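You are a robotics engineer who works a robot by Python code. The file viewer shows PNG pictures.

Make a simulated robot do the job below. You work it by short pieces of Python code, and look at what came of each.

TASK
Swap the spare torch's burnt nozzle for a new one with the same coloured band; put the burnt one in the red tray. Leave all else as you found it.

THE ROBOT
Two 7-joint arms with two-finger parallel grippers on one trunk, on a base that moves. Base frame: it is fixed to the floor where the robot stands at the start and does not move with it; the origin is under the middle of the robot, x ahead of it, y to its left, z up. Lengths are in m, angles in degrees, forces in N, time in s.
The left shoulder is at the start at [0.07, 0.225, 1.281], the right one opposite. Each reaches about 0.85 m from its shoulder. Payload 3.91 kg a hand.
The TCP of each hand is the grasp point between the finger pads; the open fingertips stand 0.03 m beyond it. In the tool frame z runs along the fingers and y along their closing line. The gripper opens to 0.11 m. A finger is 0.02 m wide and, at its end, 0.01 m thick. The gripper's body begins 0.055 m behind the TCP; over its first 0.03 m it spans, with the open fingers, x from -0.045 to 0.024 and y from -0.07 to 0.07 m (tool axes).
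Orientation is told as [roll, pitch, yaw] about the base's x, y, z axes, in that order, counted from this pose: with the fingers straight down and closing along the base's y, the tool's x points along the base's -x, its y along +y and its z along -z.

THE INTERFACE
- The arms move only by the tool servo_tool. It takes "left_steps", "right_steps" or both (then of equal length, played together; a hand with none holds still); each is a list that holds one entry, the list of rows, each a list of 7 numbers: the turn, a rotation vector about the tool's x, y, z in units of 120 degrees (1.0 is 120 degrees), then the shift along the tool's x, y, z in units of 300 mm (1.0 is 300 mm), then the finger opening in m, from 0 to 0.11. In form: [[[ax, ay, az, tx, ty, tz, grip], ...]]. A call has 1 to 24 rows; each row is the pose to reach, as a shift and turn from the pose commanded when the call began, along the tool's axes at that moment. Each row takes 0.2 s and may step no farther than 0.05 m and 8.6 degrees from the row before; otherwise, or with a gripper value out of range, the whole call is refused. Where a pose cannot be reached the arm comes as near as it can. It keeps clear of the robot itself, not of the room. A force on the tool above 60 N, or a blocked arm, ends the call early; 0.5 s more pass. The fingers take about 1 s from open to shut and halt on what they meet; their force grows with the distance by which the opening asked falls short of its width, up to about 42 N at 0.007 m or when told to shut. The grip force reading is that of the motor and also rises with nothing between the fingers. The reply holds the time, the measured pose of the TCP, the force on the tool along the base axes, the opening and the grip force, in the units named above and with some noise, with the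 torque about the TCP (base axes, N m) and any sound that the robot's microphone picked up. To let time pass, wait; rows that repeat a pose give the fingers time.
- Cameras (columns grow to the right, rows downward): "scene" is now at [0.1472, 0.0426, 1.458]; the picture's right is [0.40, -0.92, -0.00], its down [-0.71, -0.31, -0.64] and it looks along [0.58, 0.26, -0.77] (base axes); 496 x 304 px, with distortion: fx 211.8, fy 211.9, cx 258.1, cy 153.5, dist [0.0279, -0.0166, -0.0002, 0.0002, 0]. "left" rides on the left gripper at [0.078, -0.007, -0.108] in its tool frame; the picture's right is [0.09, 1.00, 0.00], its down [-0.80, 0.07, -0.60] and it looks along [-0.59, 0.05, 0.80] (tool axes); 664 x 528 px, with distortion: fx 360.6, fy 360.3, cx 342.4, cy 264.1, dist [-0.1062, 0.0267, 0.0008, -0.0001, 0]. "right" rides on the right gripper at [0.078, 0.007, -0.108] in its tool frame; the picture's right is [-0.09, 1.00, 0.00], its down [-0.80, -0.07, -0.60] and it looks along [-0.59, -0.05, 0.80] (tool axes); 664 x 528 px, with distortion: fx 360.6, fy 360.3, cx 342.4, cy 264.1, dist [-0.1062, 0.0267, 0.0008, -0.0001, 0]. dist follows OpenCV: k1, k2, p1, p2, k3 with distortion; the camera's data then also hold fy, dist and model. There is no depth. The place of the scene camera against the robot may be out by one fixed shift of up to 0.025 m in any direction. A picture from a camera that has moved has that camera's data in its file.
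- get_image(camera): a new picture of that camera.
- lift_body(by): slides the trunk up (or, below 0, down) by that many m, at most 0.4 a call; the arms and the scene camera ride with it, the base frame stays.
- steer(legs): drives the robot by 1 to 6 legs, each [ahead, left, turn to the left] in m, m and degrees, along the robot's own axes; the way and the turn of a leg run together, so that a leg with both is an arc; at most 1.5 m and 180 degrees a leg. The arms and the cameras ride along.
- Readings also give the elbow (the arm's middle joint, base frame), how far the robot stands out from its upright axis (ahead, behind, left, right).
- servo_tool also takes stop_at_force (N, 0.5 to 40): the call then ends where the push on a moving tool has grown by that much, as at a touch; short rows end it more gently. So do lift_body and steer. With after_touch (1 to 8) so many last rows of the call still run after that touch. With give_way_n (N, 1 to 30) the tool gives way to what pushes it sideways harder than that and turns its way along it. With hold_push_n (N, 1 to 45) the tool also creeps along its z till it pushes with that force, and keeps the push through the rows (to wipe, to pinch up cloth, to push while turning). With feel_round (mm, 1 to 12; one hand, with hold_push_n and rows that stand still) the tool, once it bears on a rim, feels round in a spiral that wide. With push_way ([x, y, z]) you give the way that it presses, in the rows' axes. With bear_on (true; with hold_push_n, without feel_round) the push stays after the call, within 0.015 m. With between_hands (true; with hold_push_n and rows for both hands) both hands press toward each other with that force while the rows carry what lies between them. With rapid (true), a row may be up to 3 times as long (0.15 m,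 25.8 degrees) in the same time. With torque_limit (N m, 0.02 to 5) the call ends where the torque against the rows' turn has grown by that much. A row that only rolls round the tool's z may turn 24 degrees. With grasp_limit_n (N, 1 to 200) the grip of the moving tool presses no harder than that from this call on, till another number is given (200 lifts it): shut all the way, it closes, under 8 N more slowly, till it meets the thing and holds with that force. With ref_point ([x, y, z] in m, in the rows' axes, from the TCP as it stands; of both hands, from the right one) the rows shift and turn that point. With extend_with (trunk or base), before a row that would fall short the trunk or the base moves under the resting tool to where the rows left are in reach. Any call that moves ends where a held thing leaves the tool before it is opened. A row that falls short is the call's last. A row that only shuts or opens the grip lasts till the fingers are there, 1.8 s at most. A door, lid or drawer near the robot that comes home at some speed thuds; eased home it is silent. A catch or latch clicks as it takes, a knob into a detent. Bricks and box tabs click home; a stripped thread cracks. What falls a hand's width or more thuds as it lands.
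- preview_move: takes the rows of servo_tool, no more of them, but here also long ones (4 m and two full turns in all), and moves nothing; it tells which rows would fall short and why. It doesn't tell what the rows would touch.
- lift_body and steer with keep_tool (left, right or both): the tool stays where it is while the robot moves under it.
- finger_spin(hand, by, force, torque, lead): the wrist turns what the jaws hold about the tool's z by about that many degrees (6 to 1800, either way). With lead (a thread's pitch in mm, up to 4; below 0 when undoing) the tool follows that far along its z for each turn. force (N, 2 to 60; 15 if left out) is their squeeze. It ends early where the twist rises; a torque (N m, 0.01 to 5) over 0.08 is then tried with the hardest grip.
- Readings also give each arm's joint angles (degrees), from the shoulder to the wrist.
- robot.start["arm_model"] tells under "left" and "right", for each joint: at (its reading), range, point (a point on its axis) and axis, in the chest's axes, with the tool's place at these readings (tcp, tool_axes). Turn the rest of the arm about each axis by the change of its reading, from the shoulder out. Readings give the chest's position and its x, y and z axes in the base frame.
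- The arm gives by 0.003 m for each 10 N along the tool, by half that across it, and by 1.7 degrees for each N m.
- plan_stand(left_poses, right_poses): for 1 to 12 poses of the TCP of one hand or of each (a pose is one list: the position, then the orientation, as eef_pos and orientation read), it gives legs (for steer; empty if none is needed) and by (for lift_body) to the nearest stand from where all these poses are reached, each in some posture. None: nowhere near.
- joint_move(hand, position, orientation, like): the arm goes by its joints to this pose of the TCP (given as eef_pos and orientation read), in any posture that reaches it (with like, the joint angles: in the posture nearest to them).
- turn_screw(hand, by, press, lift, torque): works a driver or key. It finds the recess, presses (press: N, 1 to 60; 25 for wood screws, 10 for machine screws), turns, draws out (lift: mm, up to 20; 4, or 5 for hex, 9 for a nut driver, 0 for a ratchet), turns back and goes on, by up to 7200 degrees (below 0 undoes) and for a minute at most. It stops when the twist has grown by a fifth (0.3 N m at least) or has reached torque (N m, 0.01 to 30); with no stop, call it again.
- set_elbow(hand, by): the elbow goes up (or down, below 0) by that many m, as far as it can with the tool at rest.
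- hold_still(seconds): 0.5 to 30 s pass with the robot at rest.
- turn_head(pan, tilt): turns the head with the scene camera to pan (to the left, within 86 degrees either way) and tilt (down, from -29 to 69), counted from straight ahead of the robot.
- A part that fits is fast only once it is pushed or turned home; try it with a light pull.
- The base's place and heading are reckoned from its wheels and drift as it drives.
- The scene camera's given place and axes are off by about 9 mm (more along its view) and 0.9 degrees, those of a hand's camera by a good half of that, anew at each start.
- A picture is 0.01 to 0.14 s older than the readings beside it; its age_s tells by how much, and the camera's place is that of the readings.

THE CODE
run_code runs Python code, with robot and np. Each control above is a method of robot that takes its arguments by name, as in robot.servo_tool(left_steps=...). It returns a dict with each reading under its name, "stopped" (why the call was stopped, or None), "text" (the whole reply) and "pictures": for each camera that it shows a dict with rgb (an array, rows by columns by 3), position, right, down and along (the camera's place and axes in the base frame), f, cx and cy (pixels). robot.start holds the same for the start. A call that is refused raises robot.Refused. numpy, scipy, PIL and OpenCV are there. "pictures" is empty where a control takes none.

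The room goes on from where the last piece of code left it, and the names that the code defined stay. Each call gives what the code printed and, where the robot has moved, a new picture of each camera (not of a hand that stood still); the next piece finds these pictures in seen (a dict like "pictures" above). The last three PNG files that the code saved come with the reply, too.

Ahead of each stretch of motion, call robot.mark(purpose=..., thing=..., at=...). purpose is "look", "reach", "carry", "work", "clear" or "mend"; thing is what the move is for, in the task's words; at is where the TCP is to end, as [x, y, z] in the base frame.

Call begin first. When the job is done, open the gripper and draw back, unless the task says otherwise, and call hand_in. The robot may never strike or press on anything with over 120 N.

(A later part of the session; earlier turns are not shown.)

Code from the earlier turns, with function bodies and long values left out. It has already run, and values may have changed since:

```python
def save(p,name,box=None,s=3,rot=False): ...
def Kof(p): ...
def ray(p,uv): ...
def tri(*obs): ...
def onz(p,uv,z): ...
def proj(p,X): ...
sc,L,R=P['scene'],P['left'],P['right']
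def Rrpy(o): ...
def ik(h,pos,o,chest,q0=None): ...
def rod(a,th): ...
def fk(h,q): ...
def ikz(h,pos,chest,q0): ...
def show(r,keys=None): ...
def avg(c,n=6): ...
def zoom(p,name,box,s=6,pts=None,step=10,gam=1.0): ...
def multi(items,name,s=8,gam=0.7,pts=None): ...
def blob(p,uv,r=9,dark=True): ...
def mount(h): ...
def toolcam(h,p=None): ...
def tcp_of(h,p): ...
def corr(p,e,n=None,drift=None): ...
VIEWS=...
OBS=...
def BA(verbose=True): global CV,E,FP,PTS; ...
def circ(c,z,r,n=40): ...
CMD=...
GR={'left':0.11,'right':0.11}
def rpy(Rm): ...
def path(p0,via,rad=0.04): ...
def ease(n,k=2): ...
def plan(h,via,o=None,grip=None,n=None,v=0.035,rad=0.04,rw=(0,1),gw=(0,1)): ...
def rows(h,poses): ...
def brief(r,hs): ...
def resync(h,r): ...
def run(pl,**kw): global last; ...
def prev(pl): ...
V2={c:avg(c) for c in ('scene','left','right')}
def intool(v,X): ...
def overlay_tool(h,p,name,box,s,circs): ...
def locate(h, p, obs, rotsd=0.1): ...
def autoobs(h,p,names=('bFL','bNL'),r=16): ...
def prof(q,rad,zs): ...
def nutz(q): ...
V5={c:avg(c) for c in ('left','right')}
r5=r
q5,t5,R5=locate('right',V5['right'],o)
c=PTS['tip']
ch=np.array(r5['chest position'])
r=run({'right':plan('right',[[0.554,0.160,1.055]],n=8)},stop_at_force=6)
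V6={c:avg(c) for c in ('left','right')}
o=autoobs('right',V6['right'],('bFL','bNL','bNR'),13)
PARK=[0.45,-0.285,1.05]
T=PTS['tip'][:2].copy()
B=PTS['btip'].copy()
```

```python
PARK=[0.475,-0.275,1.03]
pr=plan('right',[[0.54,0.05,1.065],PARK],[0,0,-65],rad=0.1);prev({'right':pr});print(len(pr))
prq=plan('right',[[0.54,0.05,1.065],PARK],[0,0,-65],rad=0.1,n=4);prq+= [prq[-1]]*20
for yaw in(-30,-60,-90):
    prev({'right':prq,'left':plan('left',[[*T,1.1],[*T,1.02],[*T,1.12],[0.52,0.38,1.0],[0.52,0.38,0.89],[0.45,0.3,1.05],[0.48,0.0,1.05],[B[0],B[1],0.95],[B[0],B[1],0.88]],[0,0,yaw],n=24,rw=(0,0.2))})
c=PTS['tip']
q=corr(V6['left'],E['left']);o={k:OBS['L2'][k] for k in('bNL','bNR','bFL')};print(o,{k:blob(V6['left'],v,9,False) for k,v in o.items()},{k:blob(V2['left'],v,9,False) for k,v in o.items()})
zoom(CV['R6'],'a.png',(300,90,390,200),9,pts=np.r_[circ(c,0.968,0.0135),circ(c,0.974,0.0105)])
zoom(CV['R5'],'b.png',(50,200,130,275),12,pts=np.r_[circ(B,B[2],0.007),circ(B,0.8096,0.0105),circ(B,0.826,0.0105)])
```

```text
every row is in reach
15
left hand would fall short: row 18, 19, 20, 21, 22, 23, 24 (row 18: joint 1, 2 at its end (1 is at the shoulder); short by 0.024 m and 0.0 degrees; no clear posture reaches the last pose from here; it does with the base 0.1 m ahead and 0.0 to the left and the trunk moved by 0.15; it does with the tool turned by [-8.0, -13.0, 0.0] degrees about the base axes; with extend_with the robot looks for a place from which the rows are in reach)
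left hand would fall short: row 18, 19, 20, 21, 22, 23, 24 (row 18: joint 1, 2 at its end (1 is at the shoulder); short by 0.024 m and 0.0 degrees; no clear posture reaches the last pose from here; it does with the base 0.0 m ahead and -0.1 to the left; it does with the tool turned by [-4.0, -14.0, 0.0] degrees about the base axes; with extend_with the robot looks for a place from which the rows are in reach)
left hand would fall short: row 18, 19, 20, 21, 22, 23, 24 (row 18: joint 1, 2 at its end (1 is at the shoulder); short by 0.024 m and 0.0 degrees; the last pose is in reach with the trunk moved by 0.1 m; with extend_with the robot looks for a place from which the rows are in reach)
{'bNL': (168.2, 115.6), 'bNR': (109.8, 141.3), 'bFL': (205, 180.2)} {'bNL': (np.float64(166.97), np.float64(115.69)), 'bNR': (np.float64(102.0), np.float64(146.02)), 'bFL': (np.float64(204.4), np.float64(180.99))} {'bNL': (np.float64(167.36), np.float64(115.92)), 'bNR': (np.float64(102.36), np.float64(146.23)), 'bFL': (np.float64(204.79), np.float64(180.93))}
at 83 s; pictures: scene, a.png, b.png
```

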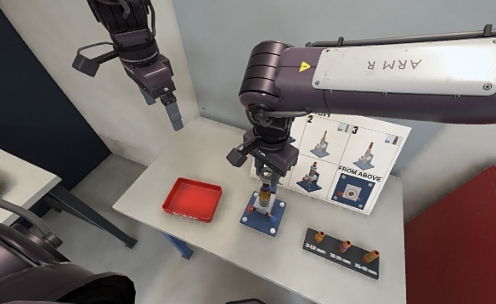

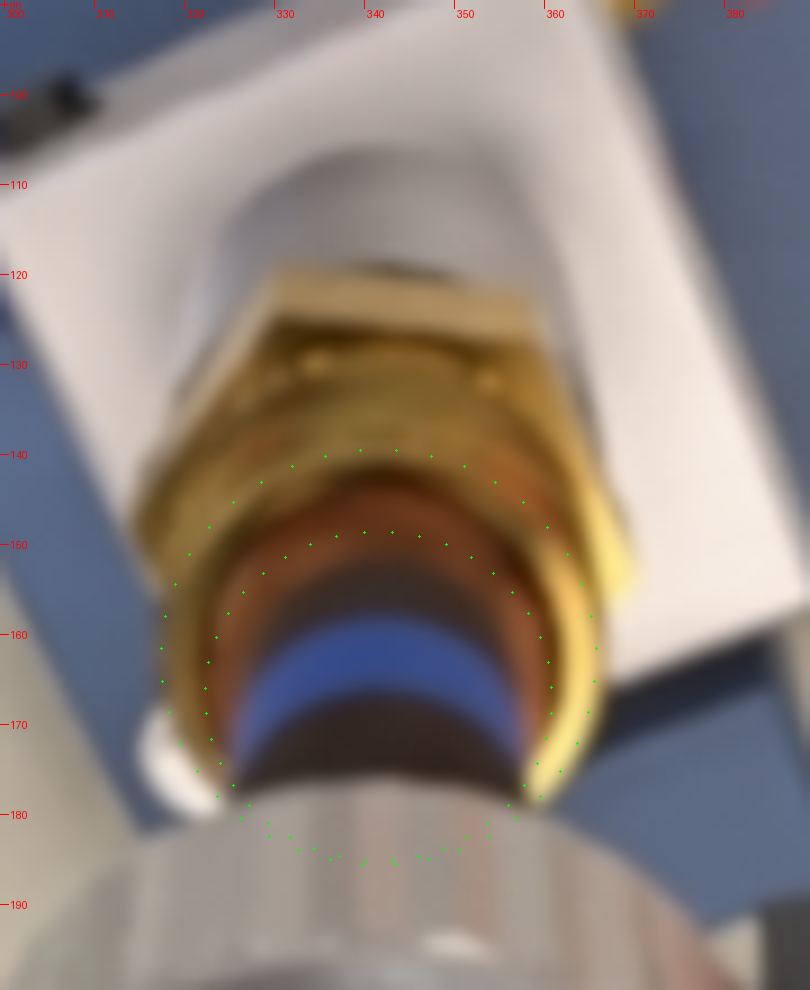

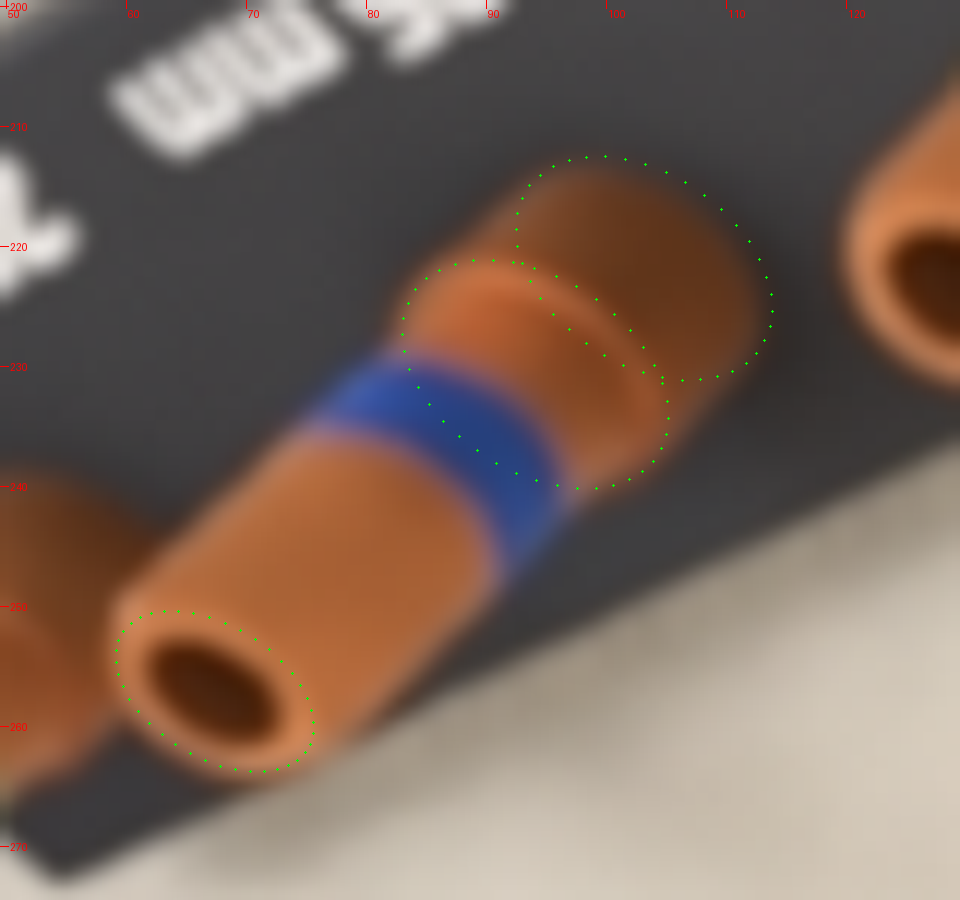

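```python
robot.mark(purpose="carry",thing="nozzle nut: hold aside",at=PARK)
r=run({'right':pr});print(r['right_elbow'],r['chest position'])
for yaw in(-30,-60,-90,-120):
    prev({'left':plan('left',[[B[0],B[1],0.875]],[0,0,yaw],n=4)})
    print(robot.plan_stand(left_poses=[[B[0],B[1],0.875,0,0,yaw],[B[0],B[1],0.95,0,0,yaw],[*T,1.1,0,0,yaw]])['text'])
ch=np.array(r['chest position'])
for p in([*T,1.09],[*T,1.02],[0.51,0.39,0.88],[B[0],B[1],0.95],[B[0],B[1],0.875]): print(p,ikz('left',p,ch,np.array([110,30,-120,100,-65,10,0.])))
```

```text
t 86.5 stopped None
right pos [0.4745, -0.2737, 1.0292] cmd [ 0.475 -0.275  1.03 ] o [-0.1, 0.1, -64.8] F [0.3, 1.1, -1.6] T [0.01, -0.01, -0.01] w 0.0365 gf 41.7 q [129.9, 77.5, -129.6, 132.7, -84.1, 5.5, -152.7]
  > right joints allow a turn about the tool's z of: [320.0, -20.0]
[0.2728, -0.4795, 1.3187] [0.1386, 0.0338, 1.2796]
left hand would fall short: row 3, 4 (row 3: joint 1, 2 at its end (1 is at the shoulder); short by 0.187 m and 3.0 degrees; another posture of the arm reaches the last pose; with extend_with the robot looks for a place from which the rows are in reach)
legs: []
by: 0.0
left hand would fall short: row 3, 4 (row 3: joint 1, 2 at its end (1 is at the shoulder); short by 0.187 m and 12.0 degrees; another posture of the arm reaches the last pose; with extend_with the robot looks for a place from which the rows are in reach)
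legs: []
by: 0.0
left hand would fall short: row 3, 4 (row 3: joint 1, 2 at its end (1 is at the shoulder); short by 0.187 m and 21.0 degrees; another posture of the arm reaches the last pose; with extend_with the robot looks for a place from which the rows are in reach)
legs: []
by: 0.0
left hand would fall short: row 3, 4 (row 3: joint 1, 2 at its end (1 is at the shoulder); short by 0.187 m and 31.0 degrees; another posture of the arm reaches the last pose; with extend_with the robot looks for a place from which the rows are in reach)
legs: []
by: 0.0
[np.float64(0.5545970260587062), np.float64(0.16028669618407584), 1.09] (array([ 130.,   32., -122.,  117.,  -67.,   25.]), 0.0, array([0.41, 0.4 , 1.44]), 'yaw0', -170)
[np.float64(0.5545970260587062), np.float64(0.16028669618407584), 1.02] (array([ 117.,   32., -122.,  115.,  -66.,   14.]), 0.0, array([0.44, 0.4 , 1.39]), 'yaw0', -169)
[0.51, 0.39, 0.88] (array([ 72.,  76., -97., 109., -68., -12.]), 0.0, array([0.29, 0.54, 1.25]), 'yaw0', -122)
[np.float64(0.5505386650336218), np.float64(-0.0896012354900581), 0.95] (array([ 100.,  -13., -114.,   78.,  -66.,   15.]), 0.0, array([0.49, 0.17, 1.32]), 'yaw0', 178)
[np.float64(0.5505386650336218), np.float64(-0.0896012354900581), 0.875] (array([  84.,  -13., -112.,   68.,  -68.,    3.]), 0.0, array([0.49, 0.17, 1.24]), 'yaw0', -173)
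at 87 s; pictures: scene, right
```

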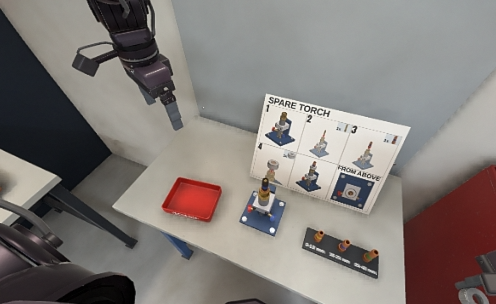

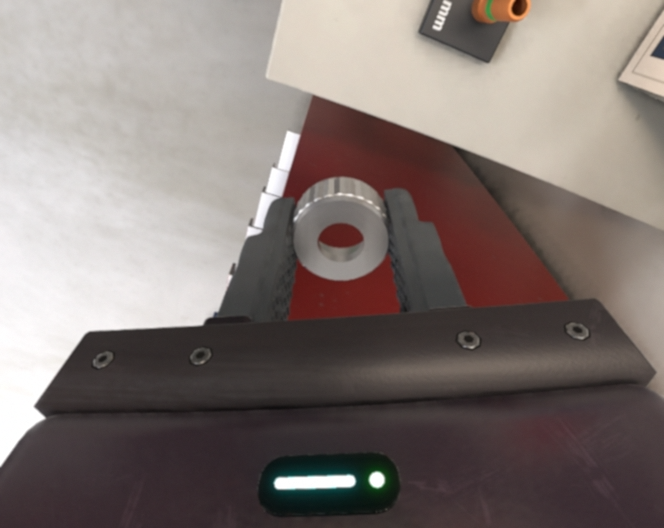

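```python
qa=np.array(r['left_joint angles'])
for like in ([130,32,-122,117,-67,25,125],[115,36,-105,117,-80,20,125]):
    qb=ik('left',[*T,1.10],[0,0,-45],ch,like)[0];print(qb)
    for u in np.linspace(0,1,9):
        p,Rm,pts=fk('left',qa+(qb-qa)*u);print((p+ch).round(3),rpy(Rm).round(0),(pts[3]+ch).round(2))
print(tri((CV['S0'],(271.7,70.5)),(CV['S1'],(265,94))))
```

```text
[ 131.   32. -122.  117.  -68.   27.  125.]
[0.548 0.421 1.164] [  0.  -1. -22.] [0.26 0.48 1.48]
[0.526 0.45  1.147] [-10.  -7.  -9.] [0.2  0.52 1.43]
[0.524 0.428 1.113] [-22. -11.  -3.] [0.19 0.55 1.36]
[0.539 0.364 1.089] [-34. -12.  -3.] [0.21 0.56 1.3 ]
[0.554 0.277 1.085] [-40. -12. -10.] [0.26 0.55 1.26]
[0.554 0.195 1.093] [-40. -13. -21.] [0.33 0.53 1.26]
[0.542 0.139 1.097] [-32. -11. -34.] [0.38 0.5  1.3 ]
[0.536 0.126 1.093] [-18.  -6. -43.] [0.42 0.45 1.37]
[0.551 0.162 1.099] [  0.   1. -45.] [0.41 0.4  1.45]
[ 117.   37. -106.  115.  -82.   20.  121.]
[0.548 0.421 1.164] [  0.  -1. -22.] [0.26 0.48 1.48]
[0.525 0.454 1.148] [ -8.  -6. -10.] [0.21 0.52 1.43]
[0.518 0.442 1.115] [-18.  -9.  -3.] [0.19 0.54 1.37]
[0.528 0.392 1.087] [-28.  -9.  -2.] [0.21 0.56 1.31]
[0.543 0.32  1.074] [-34.  -9.  -8.] [0.25 0.55 1.26]
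[0.551 0.245 1.076] [-35.  -9. -17.] [0.31 0.54 1.25]
[0.548 0.185 1.083] [-29.  -9. -29.] [0.37 0.51 1.27]
[0.544 0.156 1.088] [-17.  -5. -39.] [0.41 0.47 1.32]
[0.552 0.163 1.097] [  0.   0. -45.] [0.43 0.42 1.39]
(array([0.8113, 0.2656, 1.0693]), [0.0016, 0.0016])
at 87 s; pictures: none, as the robot has not moved
```

```python
robot.mark(purpose="reach",thing="burnt nozzle",at=[float(T[0]),float(T[1]),1.015])
r=robot.joint_move(hand='left',position=[float(T[0]),float(T[1]),1.105],orientation=[0,0,-45],like=[128,33,-119,117,-70,25,124])
CMD['left']=[np.array([*T,1.105]),Rrpy([0,0,-45])];brief(r,['left'])
V7={c:avg(c) for c in ('left',)}
print(tcp_of('left',V7['left'])[0])
zoom(corr(V7['left'],E['left']),'a.png',(250,0,450,200),6,pts=np.array(list(PTS.values())))
```

```text
t 92.5 stopped None
left pos [0.5548, 0.159, 1.1047] cmd [0.5546 0.1603 1.105 ] o [-0.2, -0.2, -45.0] F [0.8, 0.1, -0.2] T [0.03, 0.01, 0.03] w 0.1101 gf 0.0 q [129.6, 33.8, -118.6, 117.3, -70.6, 26.4, 125.1]
[0.55554705 0.16085755 1.10492891]
at 93 s; pictures: scene, left, a.png
```

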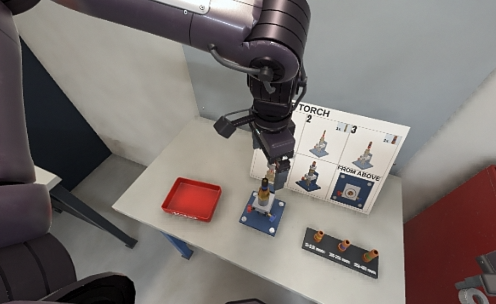

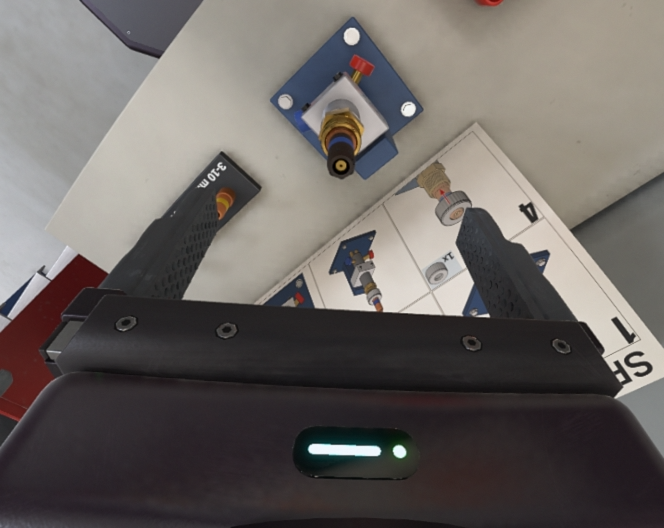

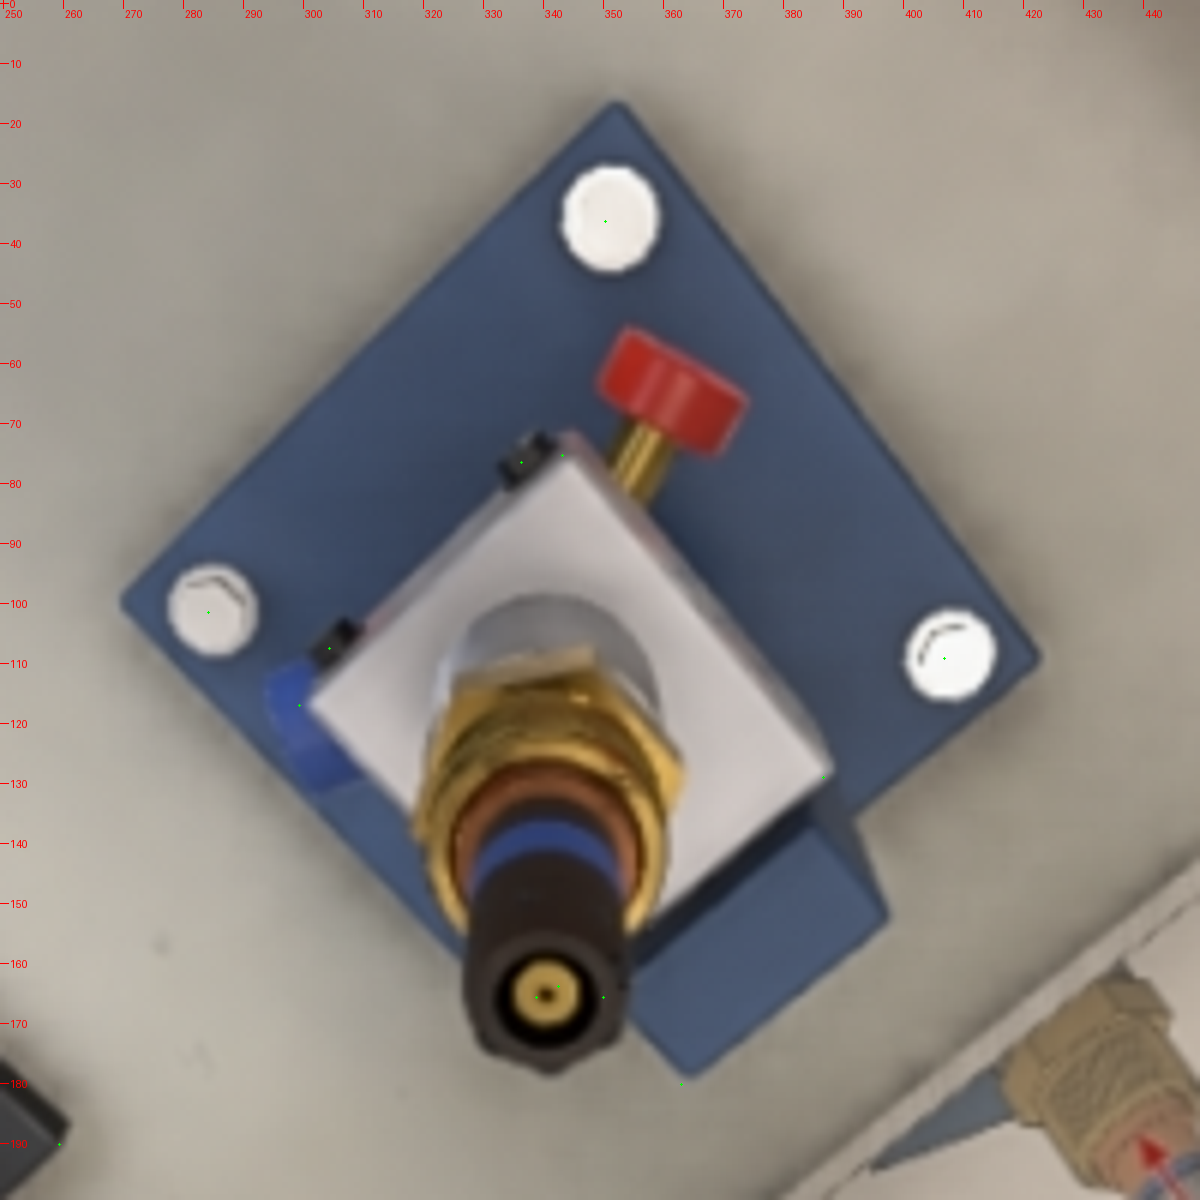

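```python
VIEWS['L7']=('left',V7['left'],False)
OBS['L7']=dict(bNL=(351.2,35.8),bNR=(285,101),bFL=(407.8,108.6),tip=(340.5,165.2),cNR=(300.2,116.8),cNL=(344.3,75),cFL=(388.7,127.5),pFR=(364.5,179.6),rFL=(260,189.8),scrL=(337.3,76.2),scrR=(305.5,107))
BA()
d=intool('L7',PTS['tip']);dw=Rrpy([-0.2,-0.2,-45])@d;print(d,dw)
tgt=CMD['left'][0]+dw+[0,0,0.007];print(tgt)
assert np.linalg.norm(dw[:2])<0.003
robot.mark(purpose="reach",thing="burnt nozzle",at=[float(x) for x in tgt])
r=run({'left':plan('left',[tgt],[0.1,0.1,-45],grip=0.03,v=0.022,gw=(0,0.8))})
V8={c:avg(c) for c in ('left',)}
overlay_tool('left',V8['left'],'a.png',(270,140,430,320),6,[(0,0,0.007,0.0035),(0,0,0.051,0.0135)])
```

```text
L0 [ 0.7   0.05  0.11  0.   -0.03  0.01] {}
R0 [-0.61 -0.02 -0.12 -0.    0.02  0.01] {}
S0 [-0.09 -0.05 -0.04 -0.01  0.01 -0.  ] {}
L1 [-0.05  0.07 -0.57 -0.    0.05 -0.01] {}
R1 [ 0.37  0.63  0.08  0.01 -0.01  0.02] {'cNR': (0.1, 0.6)}
S1 [ 0.09  0.04  0.06 -0.   -0.01  0.  ] {}
R2 [ 0.29 -0.17  0.01 -0.03 -0.04  0.01] {}
L2 [-0.12  0.44 -0.06  0.02  0.01  0.01] {'cNR': (-0.5, 0.3), 'cFL': (0.6, -0.4)}
R3 [0.06 0.48 0.98 0.04 0.04 0.01] {}
R5 [-0.11 -0.39 -0.69  0.02 -0.03  0.01] {}
R6 [-0.24 -0.36  0.44 -0.02  0.   -0.03] {}
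L7 [-0.26 -0.75 -0.13 -0.02 -0.01 -0.02] {'cFL': (-0.6, 0.6)}
left 0.11 [[-0.2, -0.1], [-0.2, 0.1], [0.1, -0.1], [0.3, 0.2]]
right 0.11 [[0.4, 0.3], [-0.4, -0.2], [0.5, 0.4], [-0.4, 0.2]]
right 0.047 [[0.2, -0.4], [0.4, -0.7], [-0.7, -0.0], [-0.2, 0.5]]
cost 39.19832868753272 drift [-0.15 -0.21 -0.01] fp [ 9.5   0.63 30.25]
left [ 0.11  3.3  -4.07  0.41  0.2   0.39]
right [-0.38  1.77  2.95 -0.2   0.48  0.16]
scene [ 2.07 -3.87 -3.74 -0.39  1.23 -0.5 ]
bFL [0.6103 0.2087 0.8104] [0.5 0.5 1.3]
bFR [0.6131 0.1151 0.8104] [0.8 0.7 1.3]
bNL [0.5166 0.2065 0.8104] [0.4 0.4 1.3]
bNR [0.5188 0.1127 0.8104] [0.5 0.5 1.3]
btip [ 0.5506 -0.0894  0.8685] [0.7 0.9 1.4]
cFL [0.5883 0.1862 0.8984] [0.5 0.5 1.2]
cNL [0.5305 0.1849 0.8983] [0.4 0.4 1.2]
cNR [0.5317 0.1347 0.8982] [0.4 0.5 1.2]
pFR [0.6091 0.1425 0.9085] [0.6 0.5 1.3]
pNR [0.591  0.142  0.9077] [0.5 0.5 1.2]
rFL [0.5725 0.0156 0.8097] [0.6 0.7 1.5]
scrL [0.5287 0.179  0.8871] [0.4 0.4 1.2]
scrR [0.5299 0.1409 0.8862] [0.4 0.5 1.2]
tip [0.5546 0.1604 1.013 ] [0.4 0.4 1. ]
ytip [ 0.5489 -0.0194  0.8626] [0.6 0.7 1.3]
[6.86531524e-04 7.04659405e-05 9.17853429e-02] [-4.35622271e-04  8.21747682e-05 -9.17868669e-02]
[0.5541614  0.16036887 1.02021313]
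t 94.2 stopped None
left pos [0.5532, 0.1599, 1.0204] cmd [0.5542 0.1604 1.0202] o [0.0, 0.3, -45.0] F [-0.5, 0.0, 0.6] T [0.03, 0.0, -0.01] w 0.0295 gf 0.1 q [119.4, 31.7, -123.7, 116.9, -64.0, 14.4, 126.3]
  > left joints allow a turn about the tool's z of: [300.0, -50.0]
at 94 s; pictures: scene, left, a.png
```

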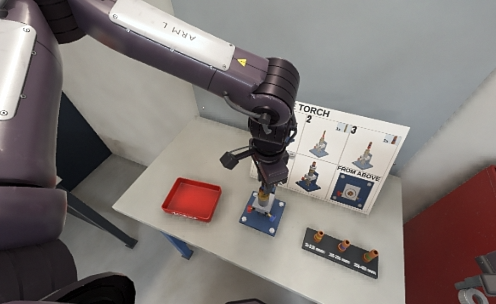

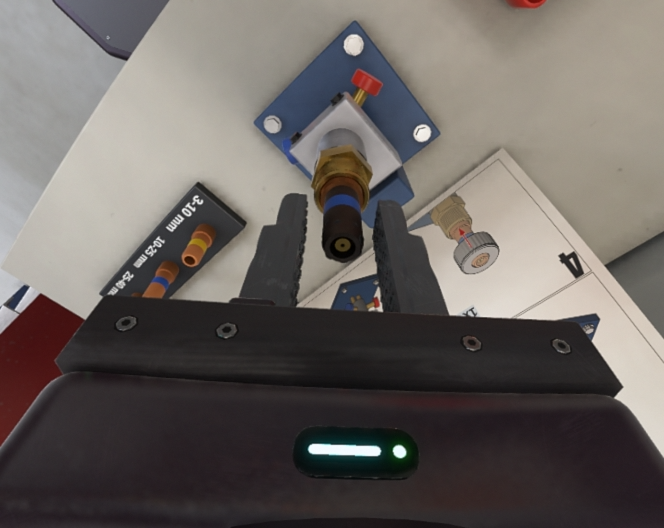

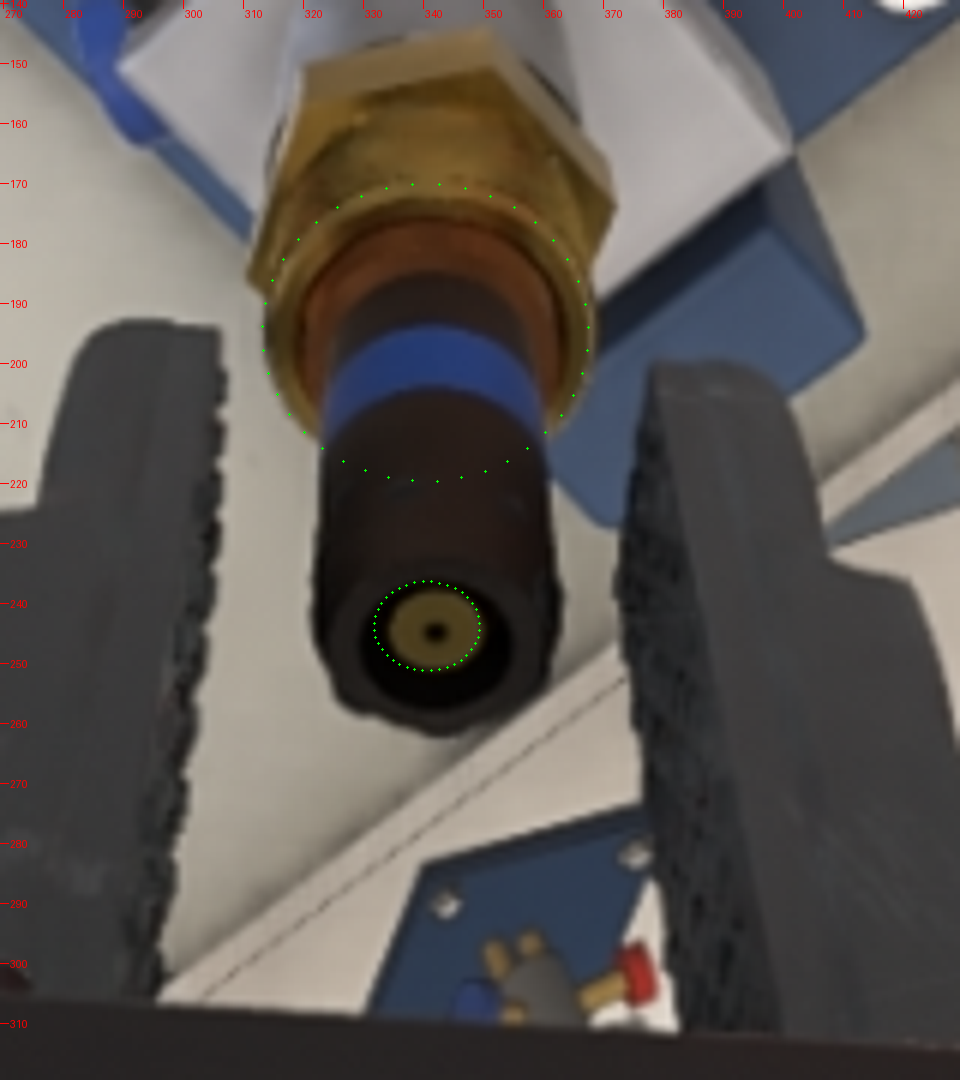

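```python
robot.mark(purpose="reach",thing="burnt nozzle",at=[float(x) for x in tgt])
g=tgt+[0.0005,0.0002,0]
r=run({'left':[(g,CMD['left'][1],0.0)]*4},grasp_limit_n=25)
V9={c:avg(c) for c in ('left',)}
assert 0.012<r['left_width']<0.019
SEAT=g.copy()
robot.mark(purpose="carry",thing="burnt nozzle: draw off the torch",at=[float(x) for x in g+[0,0,0.075]])
r=run({'left':plan('left',[g+[0,0,0.075]],n=9)},stop_at_force=15)
```

```text
t 95.7 stopped None
left pos [0.5548, 0.1606, 1.0205] cmd [0.5547 0.1606 1.0202] o [-0.1, 0.2, -45.0] F [0.2, 0.2, 1.7] T [0.07, -0.01, 0.01] w 0.0161 gf 24.5 q [119.3, 31.8, -123.6, 116.7, -64.0, 14.4, 126.0]
  > left_mean force: [-0.17, 0.61, 2.07]
  > right_mean force: [0.12, -0.16, -0.9]
  > left joints allow a turn about the tool's z of: [300.0, -50.0]
t 99.3 stopped None
left pos [0.5551, 0.1606, 1.095] cmd [0.5547 0.1606 1.0952] o [-0.1, 0.2, -44.9] F [0.3, -0.8, -1.1] T [-0.02, -0.03, -0.01] w 0.0161 gf 25.0 q [128.4, 33.7, -118.7, 117.4, -70.4, 25.1, 125.2]
  > left joints allow a turn about the tool's z of: [300.0, -50.0]
at 99 s; pictures: scene, left
```

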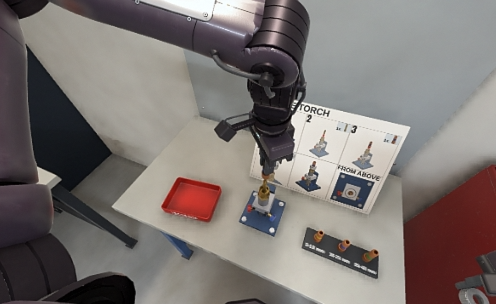

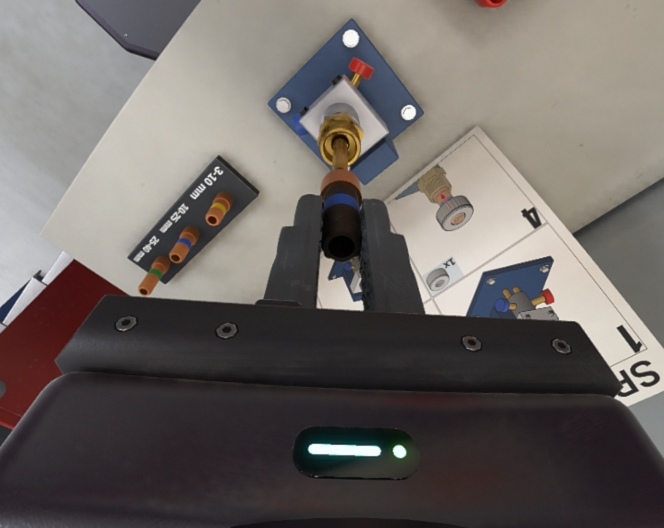

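```python
V10={c:avg(c) for c in ('left','scene')}
multi([(V9['left'],(300,140,385,275)),(V10['left'],(300,100,385,275))],'a.png',6,0.8)
zoom(V10['scene'],'b.png',(150,150,300,245),8)
VIEWS['L10']=('left',V10['left'],False)
o=autoobs('left',V10['left'],('bFL','bNL','bNR'),11);o['ytip']=blob(V10['left'],(211.5,219),4);o['btip']=blob(V10['left'],(175.5,258),4);OBS['L10']=o;print(o)
VIEWS['L8']=('left',V8['left'],False);o=autoobs('left',V8['left'],('bFL','bNL','bNR'),13);o['tip']=(342,244.7);o['ytip']=blob(V8['left'],(189,261),5);OBS['L8']=o;print(o)
BA()
print(tri((CV['L1'],(294,130)),(CV['L2'],(268,136)),(CV['R6'],(528,59)),(CV['L0'],(319,231))))
zoom(CV['L1'],'c.png',(260,0,450,145),5,pts=np.r_[circ((0.508,0.391),0.80,0.03),circ((0.508,0.391),0.83,0.06)])
```

```text
{'bFL': (np.float64(408.36), np.float64(112.15)), 'bNL': (np.float64(350.33), np.float64(38.01)), 'bNR': (np.float64(282.69), np.float64(104.74)), 'ytip': (np.float64(211.95), np.float64(219.5)), 'btip': (np.float64(174.98), np.float64(257.48))}
{'bFL': (np.float64(422.02), np.float64(132.99)), 'bNL': (np.float64(353.11), np.float64(44.27)), 'bNR': (np.float64(271.73), np.float64(124.38)), 'tip': (342, 244.7), 'ytip': (np.float64(189.2), np.float64(259.9))}
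L0 [ 0.78  0.05  0.24 -0.   -0.03  0.02] {}
R0 [-0.67 -0.07 -0.14 -0.    0.02  0.01] {}
S0 [-0.09 -0.03 -0.05 -0.01  0.01 -0.  ] {}
L1 [-0.04 -0.04 -0.52 -0.01  0.04 -0.01] {}
R1 [ 0.26  0.51  0.11  0.   -0.    0.02] {'cNR': (0.1, 0.6)}
S1 [ 0.09  0.03  0.06 -0.01 -0.01  0.  ] {}
R2 [ 0.18 -0.29  0.05 -0.04 -0.03  0.01] {}
L2 [-0.06  0.28  0.01  0.    0.01  0.01] {'cNR': (-0.5, 0.3), 'cFL': (0.6, -0.4)}
R3 [-0.11  0.34  0.96  0.03  0.05  0.01] {}
R5 [-0.31 -0.53 -0.62  0.02 -0.02  0.01] {}
R6 [-0.42 -0.45  0.5  -0.02  0.01 -0.02] {}
L7 [-0.4  -0.93 -0.09 -0.04 -0.01 -0.01] {'cFL': (-0.6, 0.6)}
L10 [-0.35  0.44 -0.12  0.02  0.01 -0.03] {}
L8 [ 1.58  0.6  -0.3   0.04 -0.02  0.01] {}
left 0.11 [[-0.3, -0.1], [-0.2, 0.2], [0.1, -0.2], [0.3, 0.2]]
right 0.11 [[0.5, 0.2], [-0.3, -0.3], [0.5, 0.5], [-0.4, 0.2]]
right 0.047 [[0.2, -0.5], [0.4, -0.7], [-0.6, 0.0], [-0.2, 0.5]]
cost 44.39448017697951 drift [-0.09 -0.66  0.03] fp [ 9.5   0.63 30.26]
left [ 0.2   3.44 -4.01  0.46  0.18  0.41]
right [-0.36  1.76  2.92 -0.2   0.47  0.13]
scene [ 2.18 -3.84 -4.3  -0.4   1.22 -0.52]
bFL [0.6101 0.2086 0.8104] [0.5 0.4 1.3]
bFR [0.6129 0.1149 0.8104] [0.8 0.6 1.3]
bNL [0.5163 0.2063 0.8104] [0.4 0.4 1.3]
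bNR [0.5186 0.1124 0.8104] [0.4 0.5 1.3]
btip [ 0.5505 -0.0896  0.8687] [0.6 0.9 1.3]
cFL [0.5881 0.1861 0.8984] [0.5 0.4 1.2]
cNL [0.5303 0.1848 0.8983] [0.4 0.4 1.1]
cNR [0.5315 0.1345 0.8983] [0.4 0.4 1.1]
pFR [0.6088 0.1423 0.9085] [0.5 0.5 1.2]
pNR [0.5907 0.1419 0.9077] [0.5 0.5 1.2]
rFL [0.5722 0.0154 0.8099] [0.6 0.7 1.4]
scrL [0.5285 0.1788 0.8871] [0.4 0.4 1.2]
scrR [0.5297 0.1407 0.8862] [0.4 0.4 1.2]
tip [0.5545 0.1603 1.013 ] [0.4 0.4 1. ]
ytip [ 0.5488 -0.0196  0.8628] [0.5 0.7 1.3]
(array([0.5773, 0.3235, 0.8289]), [0.0015, 0.0017, 0.0027, 0.0029])
at 99 s; pictures: a.png, b.png, c.png
```

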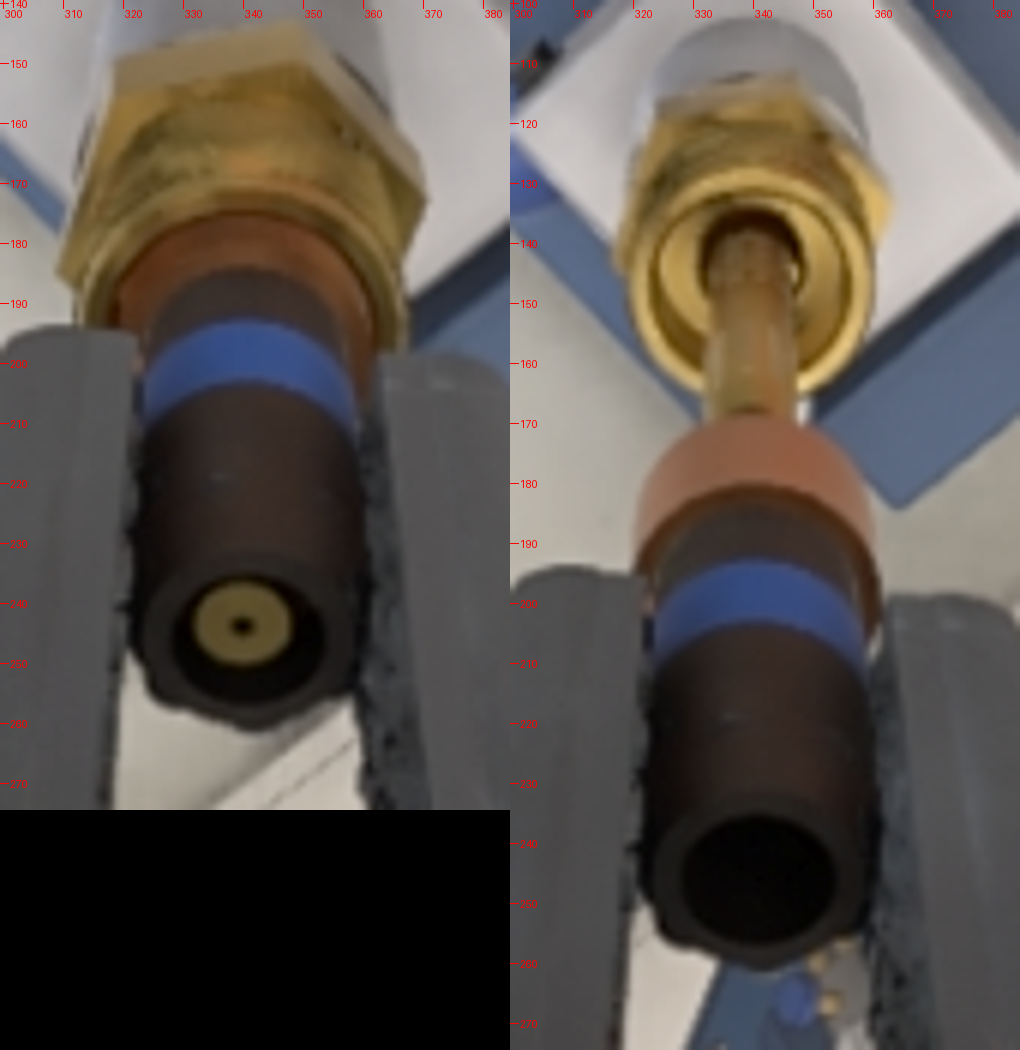

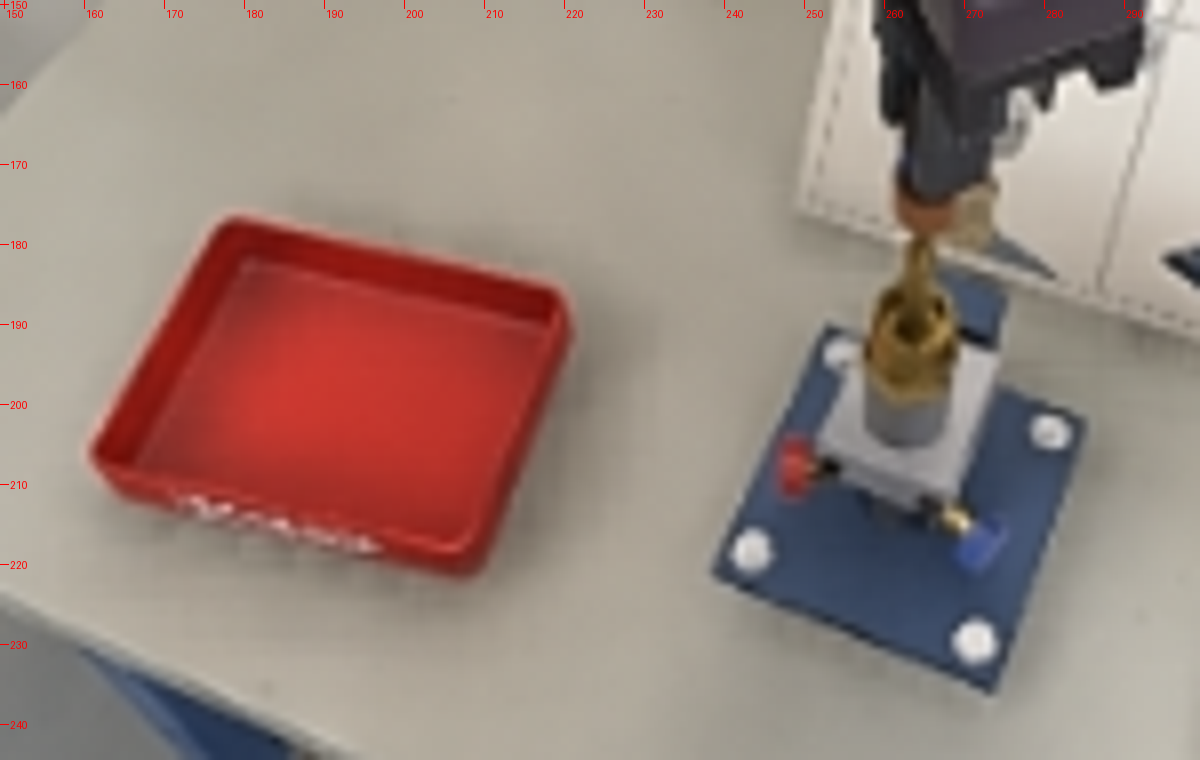

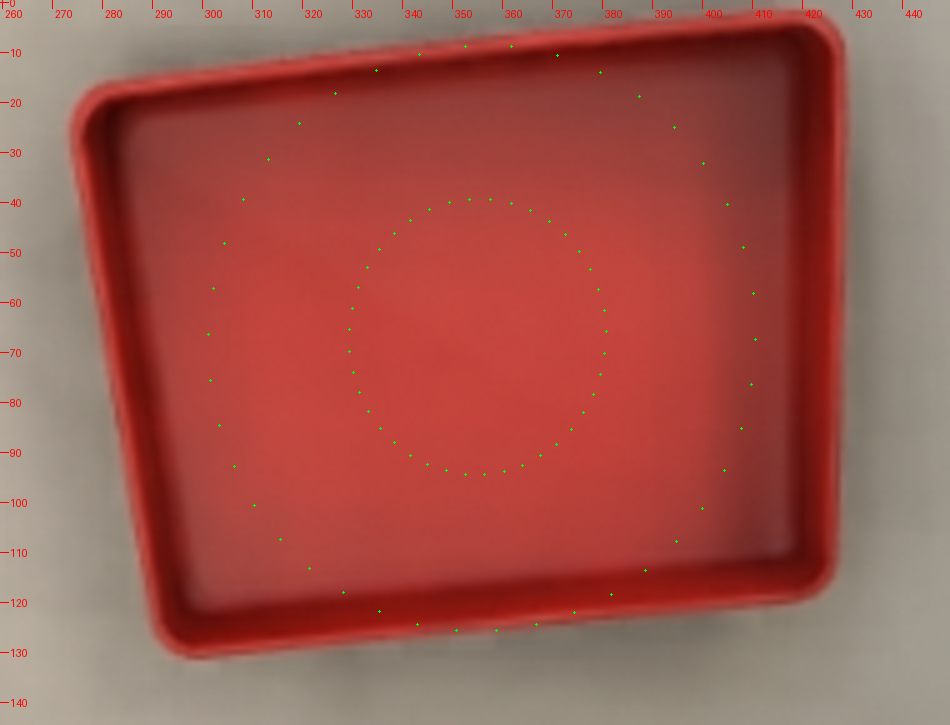

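```python
robot.mark(purpose="carry",thing="burnt nozzle to the red tray",at=[0.508,0.388,0.866])
pl=plan('left',[[0.51,0.38,1.07],[0.508,0.388,0.879]],[0,0,-30],rad=0.12,v=0.042);prev({'left':pl})
r=run({'left':pl})
assert not r['stopped']
r=run({'left':plan('left',[[0.508,0.388,0.858]],n=7)},stop_at_force=3)
```

```text
every row is in reach
t 102.5 stopped None
left pos [0.5097, 0.3886, 0.8783] cmd [0.508 0.388 0.879] o [0.2, 0.1, -30.0] F [-0.4, 0.7, -1.8] T [-0.01, 0.01, -0.01] w 0.0161 gf 24.4 q [95.0, 74.1, -123.6, 111.7, -62.4, -9.3, 95.2]
  > left joints allow a turn about the tool's z of: [270.0, -80.0]
t 104.2 stopped stopped in row 6 (left hand): the force on the tool changed by as much as was asked; the commanded pose now lies on the row's line, as far along as the tool got
left pos [0.5082, 0.3872, 0.8663] cmd [0.5082 0.3872 0.8663] o [0.2, 0.1, -30.0] F [0.3, -0.2, -0.7] T [0.01, 0.01, -0.02] w 0.0161 gf 24.8 q [93.0, 73.2, -123.9, 110.5, -60.3, -9.8, 94.7]
  > left joints allow a turn about the tool's z of: [270.0, -80.0]
  > stopped in row 6 (left hand): the force on the tool changed by as much as was asked; the commanded pose now lies on the row's line, as far along as the tool got
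at 104 s; pictures: scene, left
```

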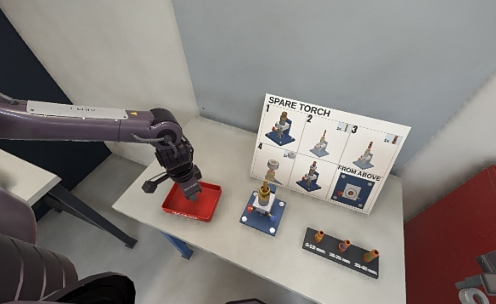

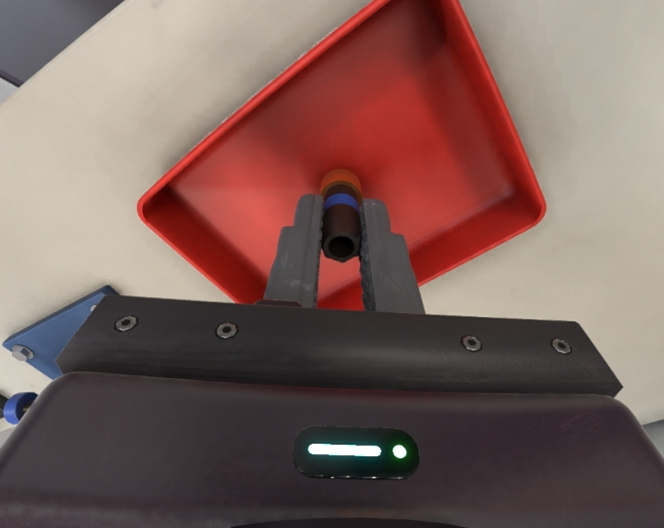

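```python
B=PTS['btip'].copy()
robot.mark(purpose="clear",thing="burnt nozzle in the red tray",at=[0.508,0.387,0.92])
p0,Rc=CMD['left']
r=run({'left':[(p0,Rc,0.036)]*2})
assert r['left_width']>0.03
robot.mark(purpose="reach",thing="new nozzle with the blue band",at=[float(B[0]),float(B[1]),0.874])
pl=plan('left',[[0.508,0.387,1.02],[0.50,0.26,1.085],[0.51,0.05,1.085],[B[0],B[1],1.02],[B[0],B[1],0.922]],[0.1,0.1,-45],rad=0.07,v=0.044,rw=(0.1,0.8));print(len(pl));prev({'left':pl})
if 'every row' in robot.preview_move(left_steps=rows('left',pl))['text']:
    r=run({'left':pl});print(r['left_elbow'])
    V11={c:avg(c) for c in ('left',)}
    zoom(corr(V11['left'],E['left']),'a.png',(200,60,480,280),4,pts=np.array([PTS[k] for k in('btip','ytip','rFL')]))
```

```text
t 105.4 stopped None
left pos [0.508, 0.3885, 0.8665] cmd [0.5082 0.3872 0.8663] o [0.1, 0.2, -29.9] F [-1.1, -0.8, -0.2] T [0.02, -0.02, 0.02] w 0.0361 gf 0.0 q [93.0, 73.1, -123.9, 110.3, -60.3, -9.7, 94.6]
  > left_mean force: [0.21, -0.06, -0.14]
  > right_mean force: [-0.16, 0.1, -1.02]
  > left joints allow a turn about the tool's z of: [270.0, -80.0]
19
every row is in reach
t 110.3 stopped None
left pos [0.5492, -0.0893, 0.9232] cmd [ 0.5505 -0.0896  0.922 ] o [0.0, 0.1, -45.2] F [0.0, -0.3, 0.9] T [0.01, 0.06, 0.01] w 0.0361 gf 0.0 q [98.7, -14.2, -118.3, 77.9, -61.6, 14.3, 138.6]
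  > left joints allow a turn about the tool's z of: [70.0, -40.0]
[0.4929, 0.167, 1.3142]
at 110 s; pictures: scene, left, a.png
```

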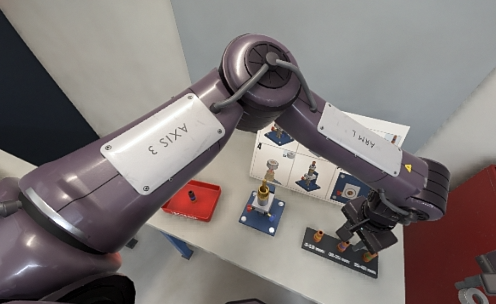

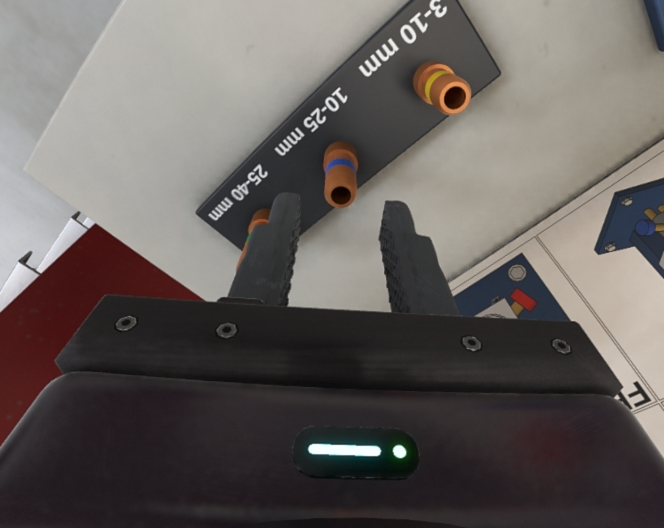

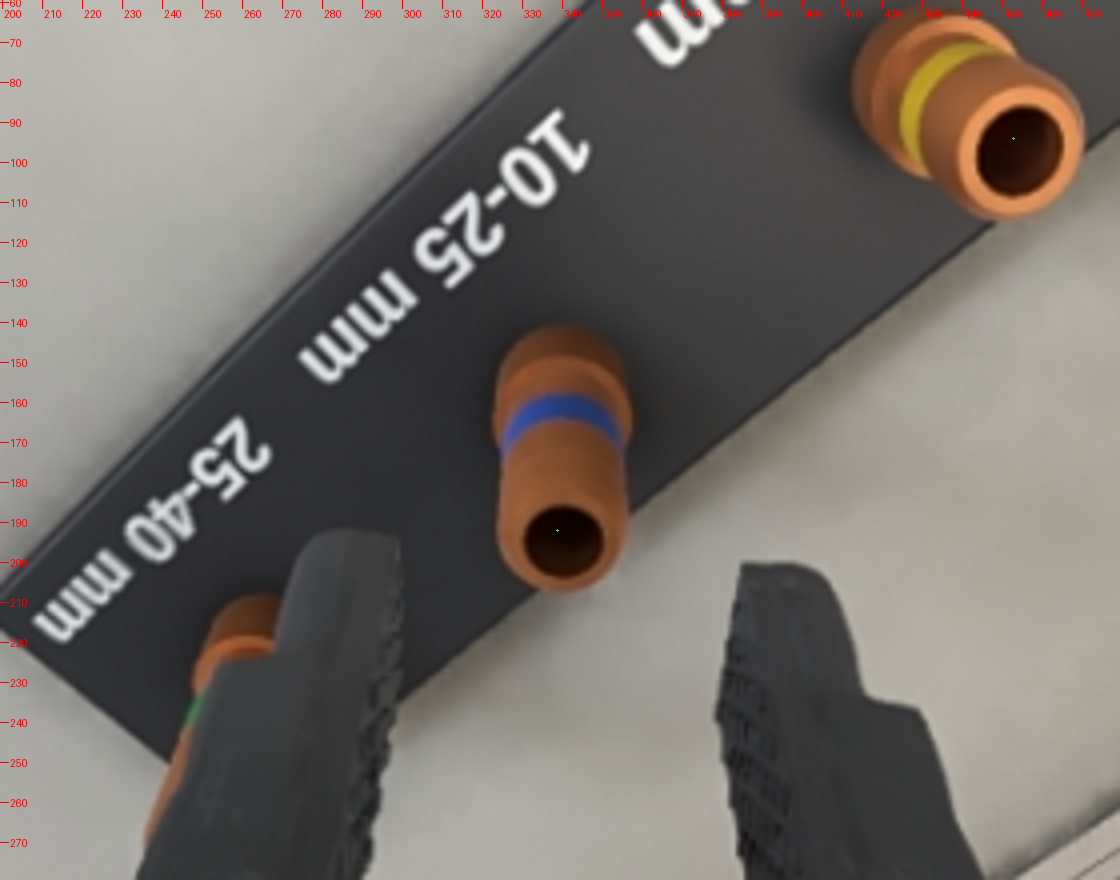

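```python
VIEWS['L11']=('left',V11['left'],False);OBS['L11']=dict(btip=(340.4,194.6),ytip=(454.5,97),rFL=(501.5,72.5))
import io,contextlib
with contextlib.redirect_stdout(io.StringIO()) as f: BA()
print([l for l in f.getvalue().split('\n') if l.startswith(('L11','btip','cost','tip'))])
d=intool('L11',PTS['btip']);dw=Rrpy([0,0.1,-45.1])@d;print(d,dw)
tg=CMD['left'][0]+dw+[0,0,0.0052];print(tg);assert np.linalg.norm(dw[:2])<0.004
robot.mark(purpose="reach",thing="new nozzle with the blue band",at=[float(x) for x in tg])
r=run({'left':plan('left',[tg],grip=0.028,v=0.022)})
V12={c:avg(c) for c in ('left',)}
multi([(V12['left'],(295,140,390,275)),(V10['left'],(295,140,390,275))],'a.png',6,0.8)
```

```text
['L11 [-0.92  0.15 -0.32  0.    0.01 -0.  ] {}', 'cost 45.5298140720762 drift [ 0.02 -0.82  0.03] fp [ 9.51  0.66 30.26]', 'btip [ 0.5509 -0.0896  0.8688] [0.6 0.7 1.3]', 'tip [0.5546 0.1603 1.0131] [0.4 0.4 1. ]']
[-7.21517504e-04  6.37169680e-05  5.42469269e-02] [ 0.0004876  -0.00039904 -0.0542481 ]
[ 0.55098766 -0.08996985  0.8729519 ]
t 111.7 stopped None
left pos [0.5511, -0.0885, 0.8735] cmd [ 0.551 -0.09   0.873] o [-0.1, 0.3, -45.1] F [-0.1, 0.8, 0.4] T [0.02, 0.01, -0.02] w 0.0278 gf 0.1 q [91.1, -15.6, -120.5, 71.9, -60.7, 10.3, 134.9]
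  > left joints allow a turn about the tool's z of: [60.0, -50.0]
at 112 s; pictures: scene, left, a.png
```

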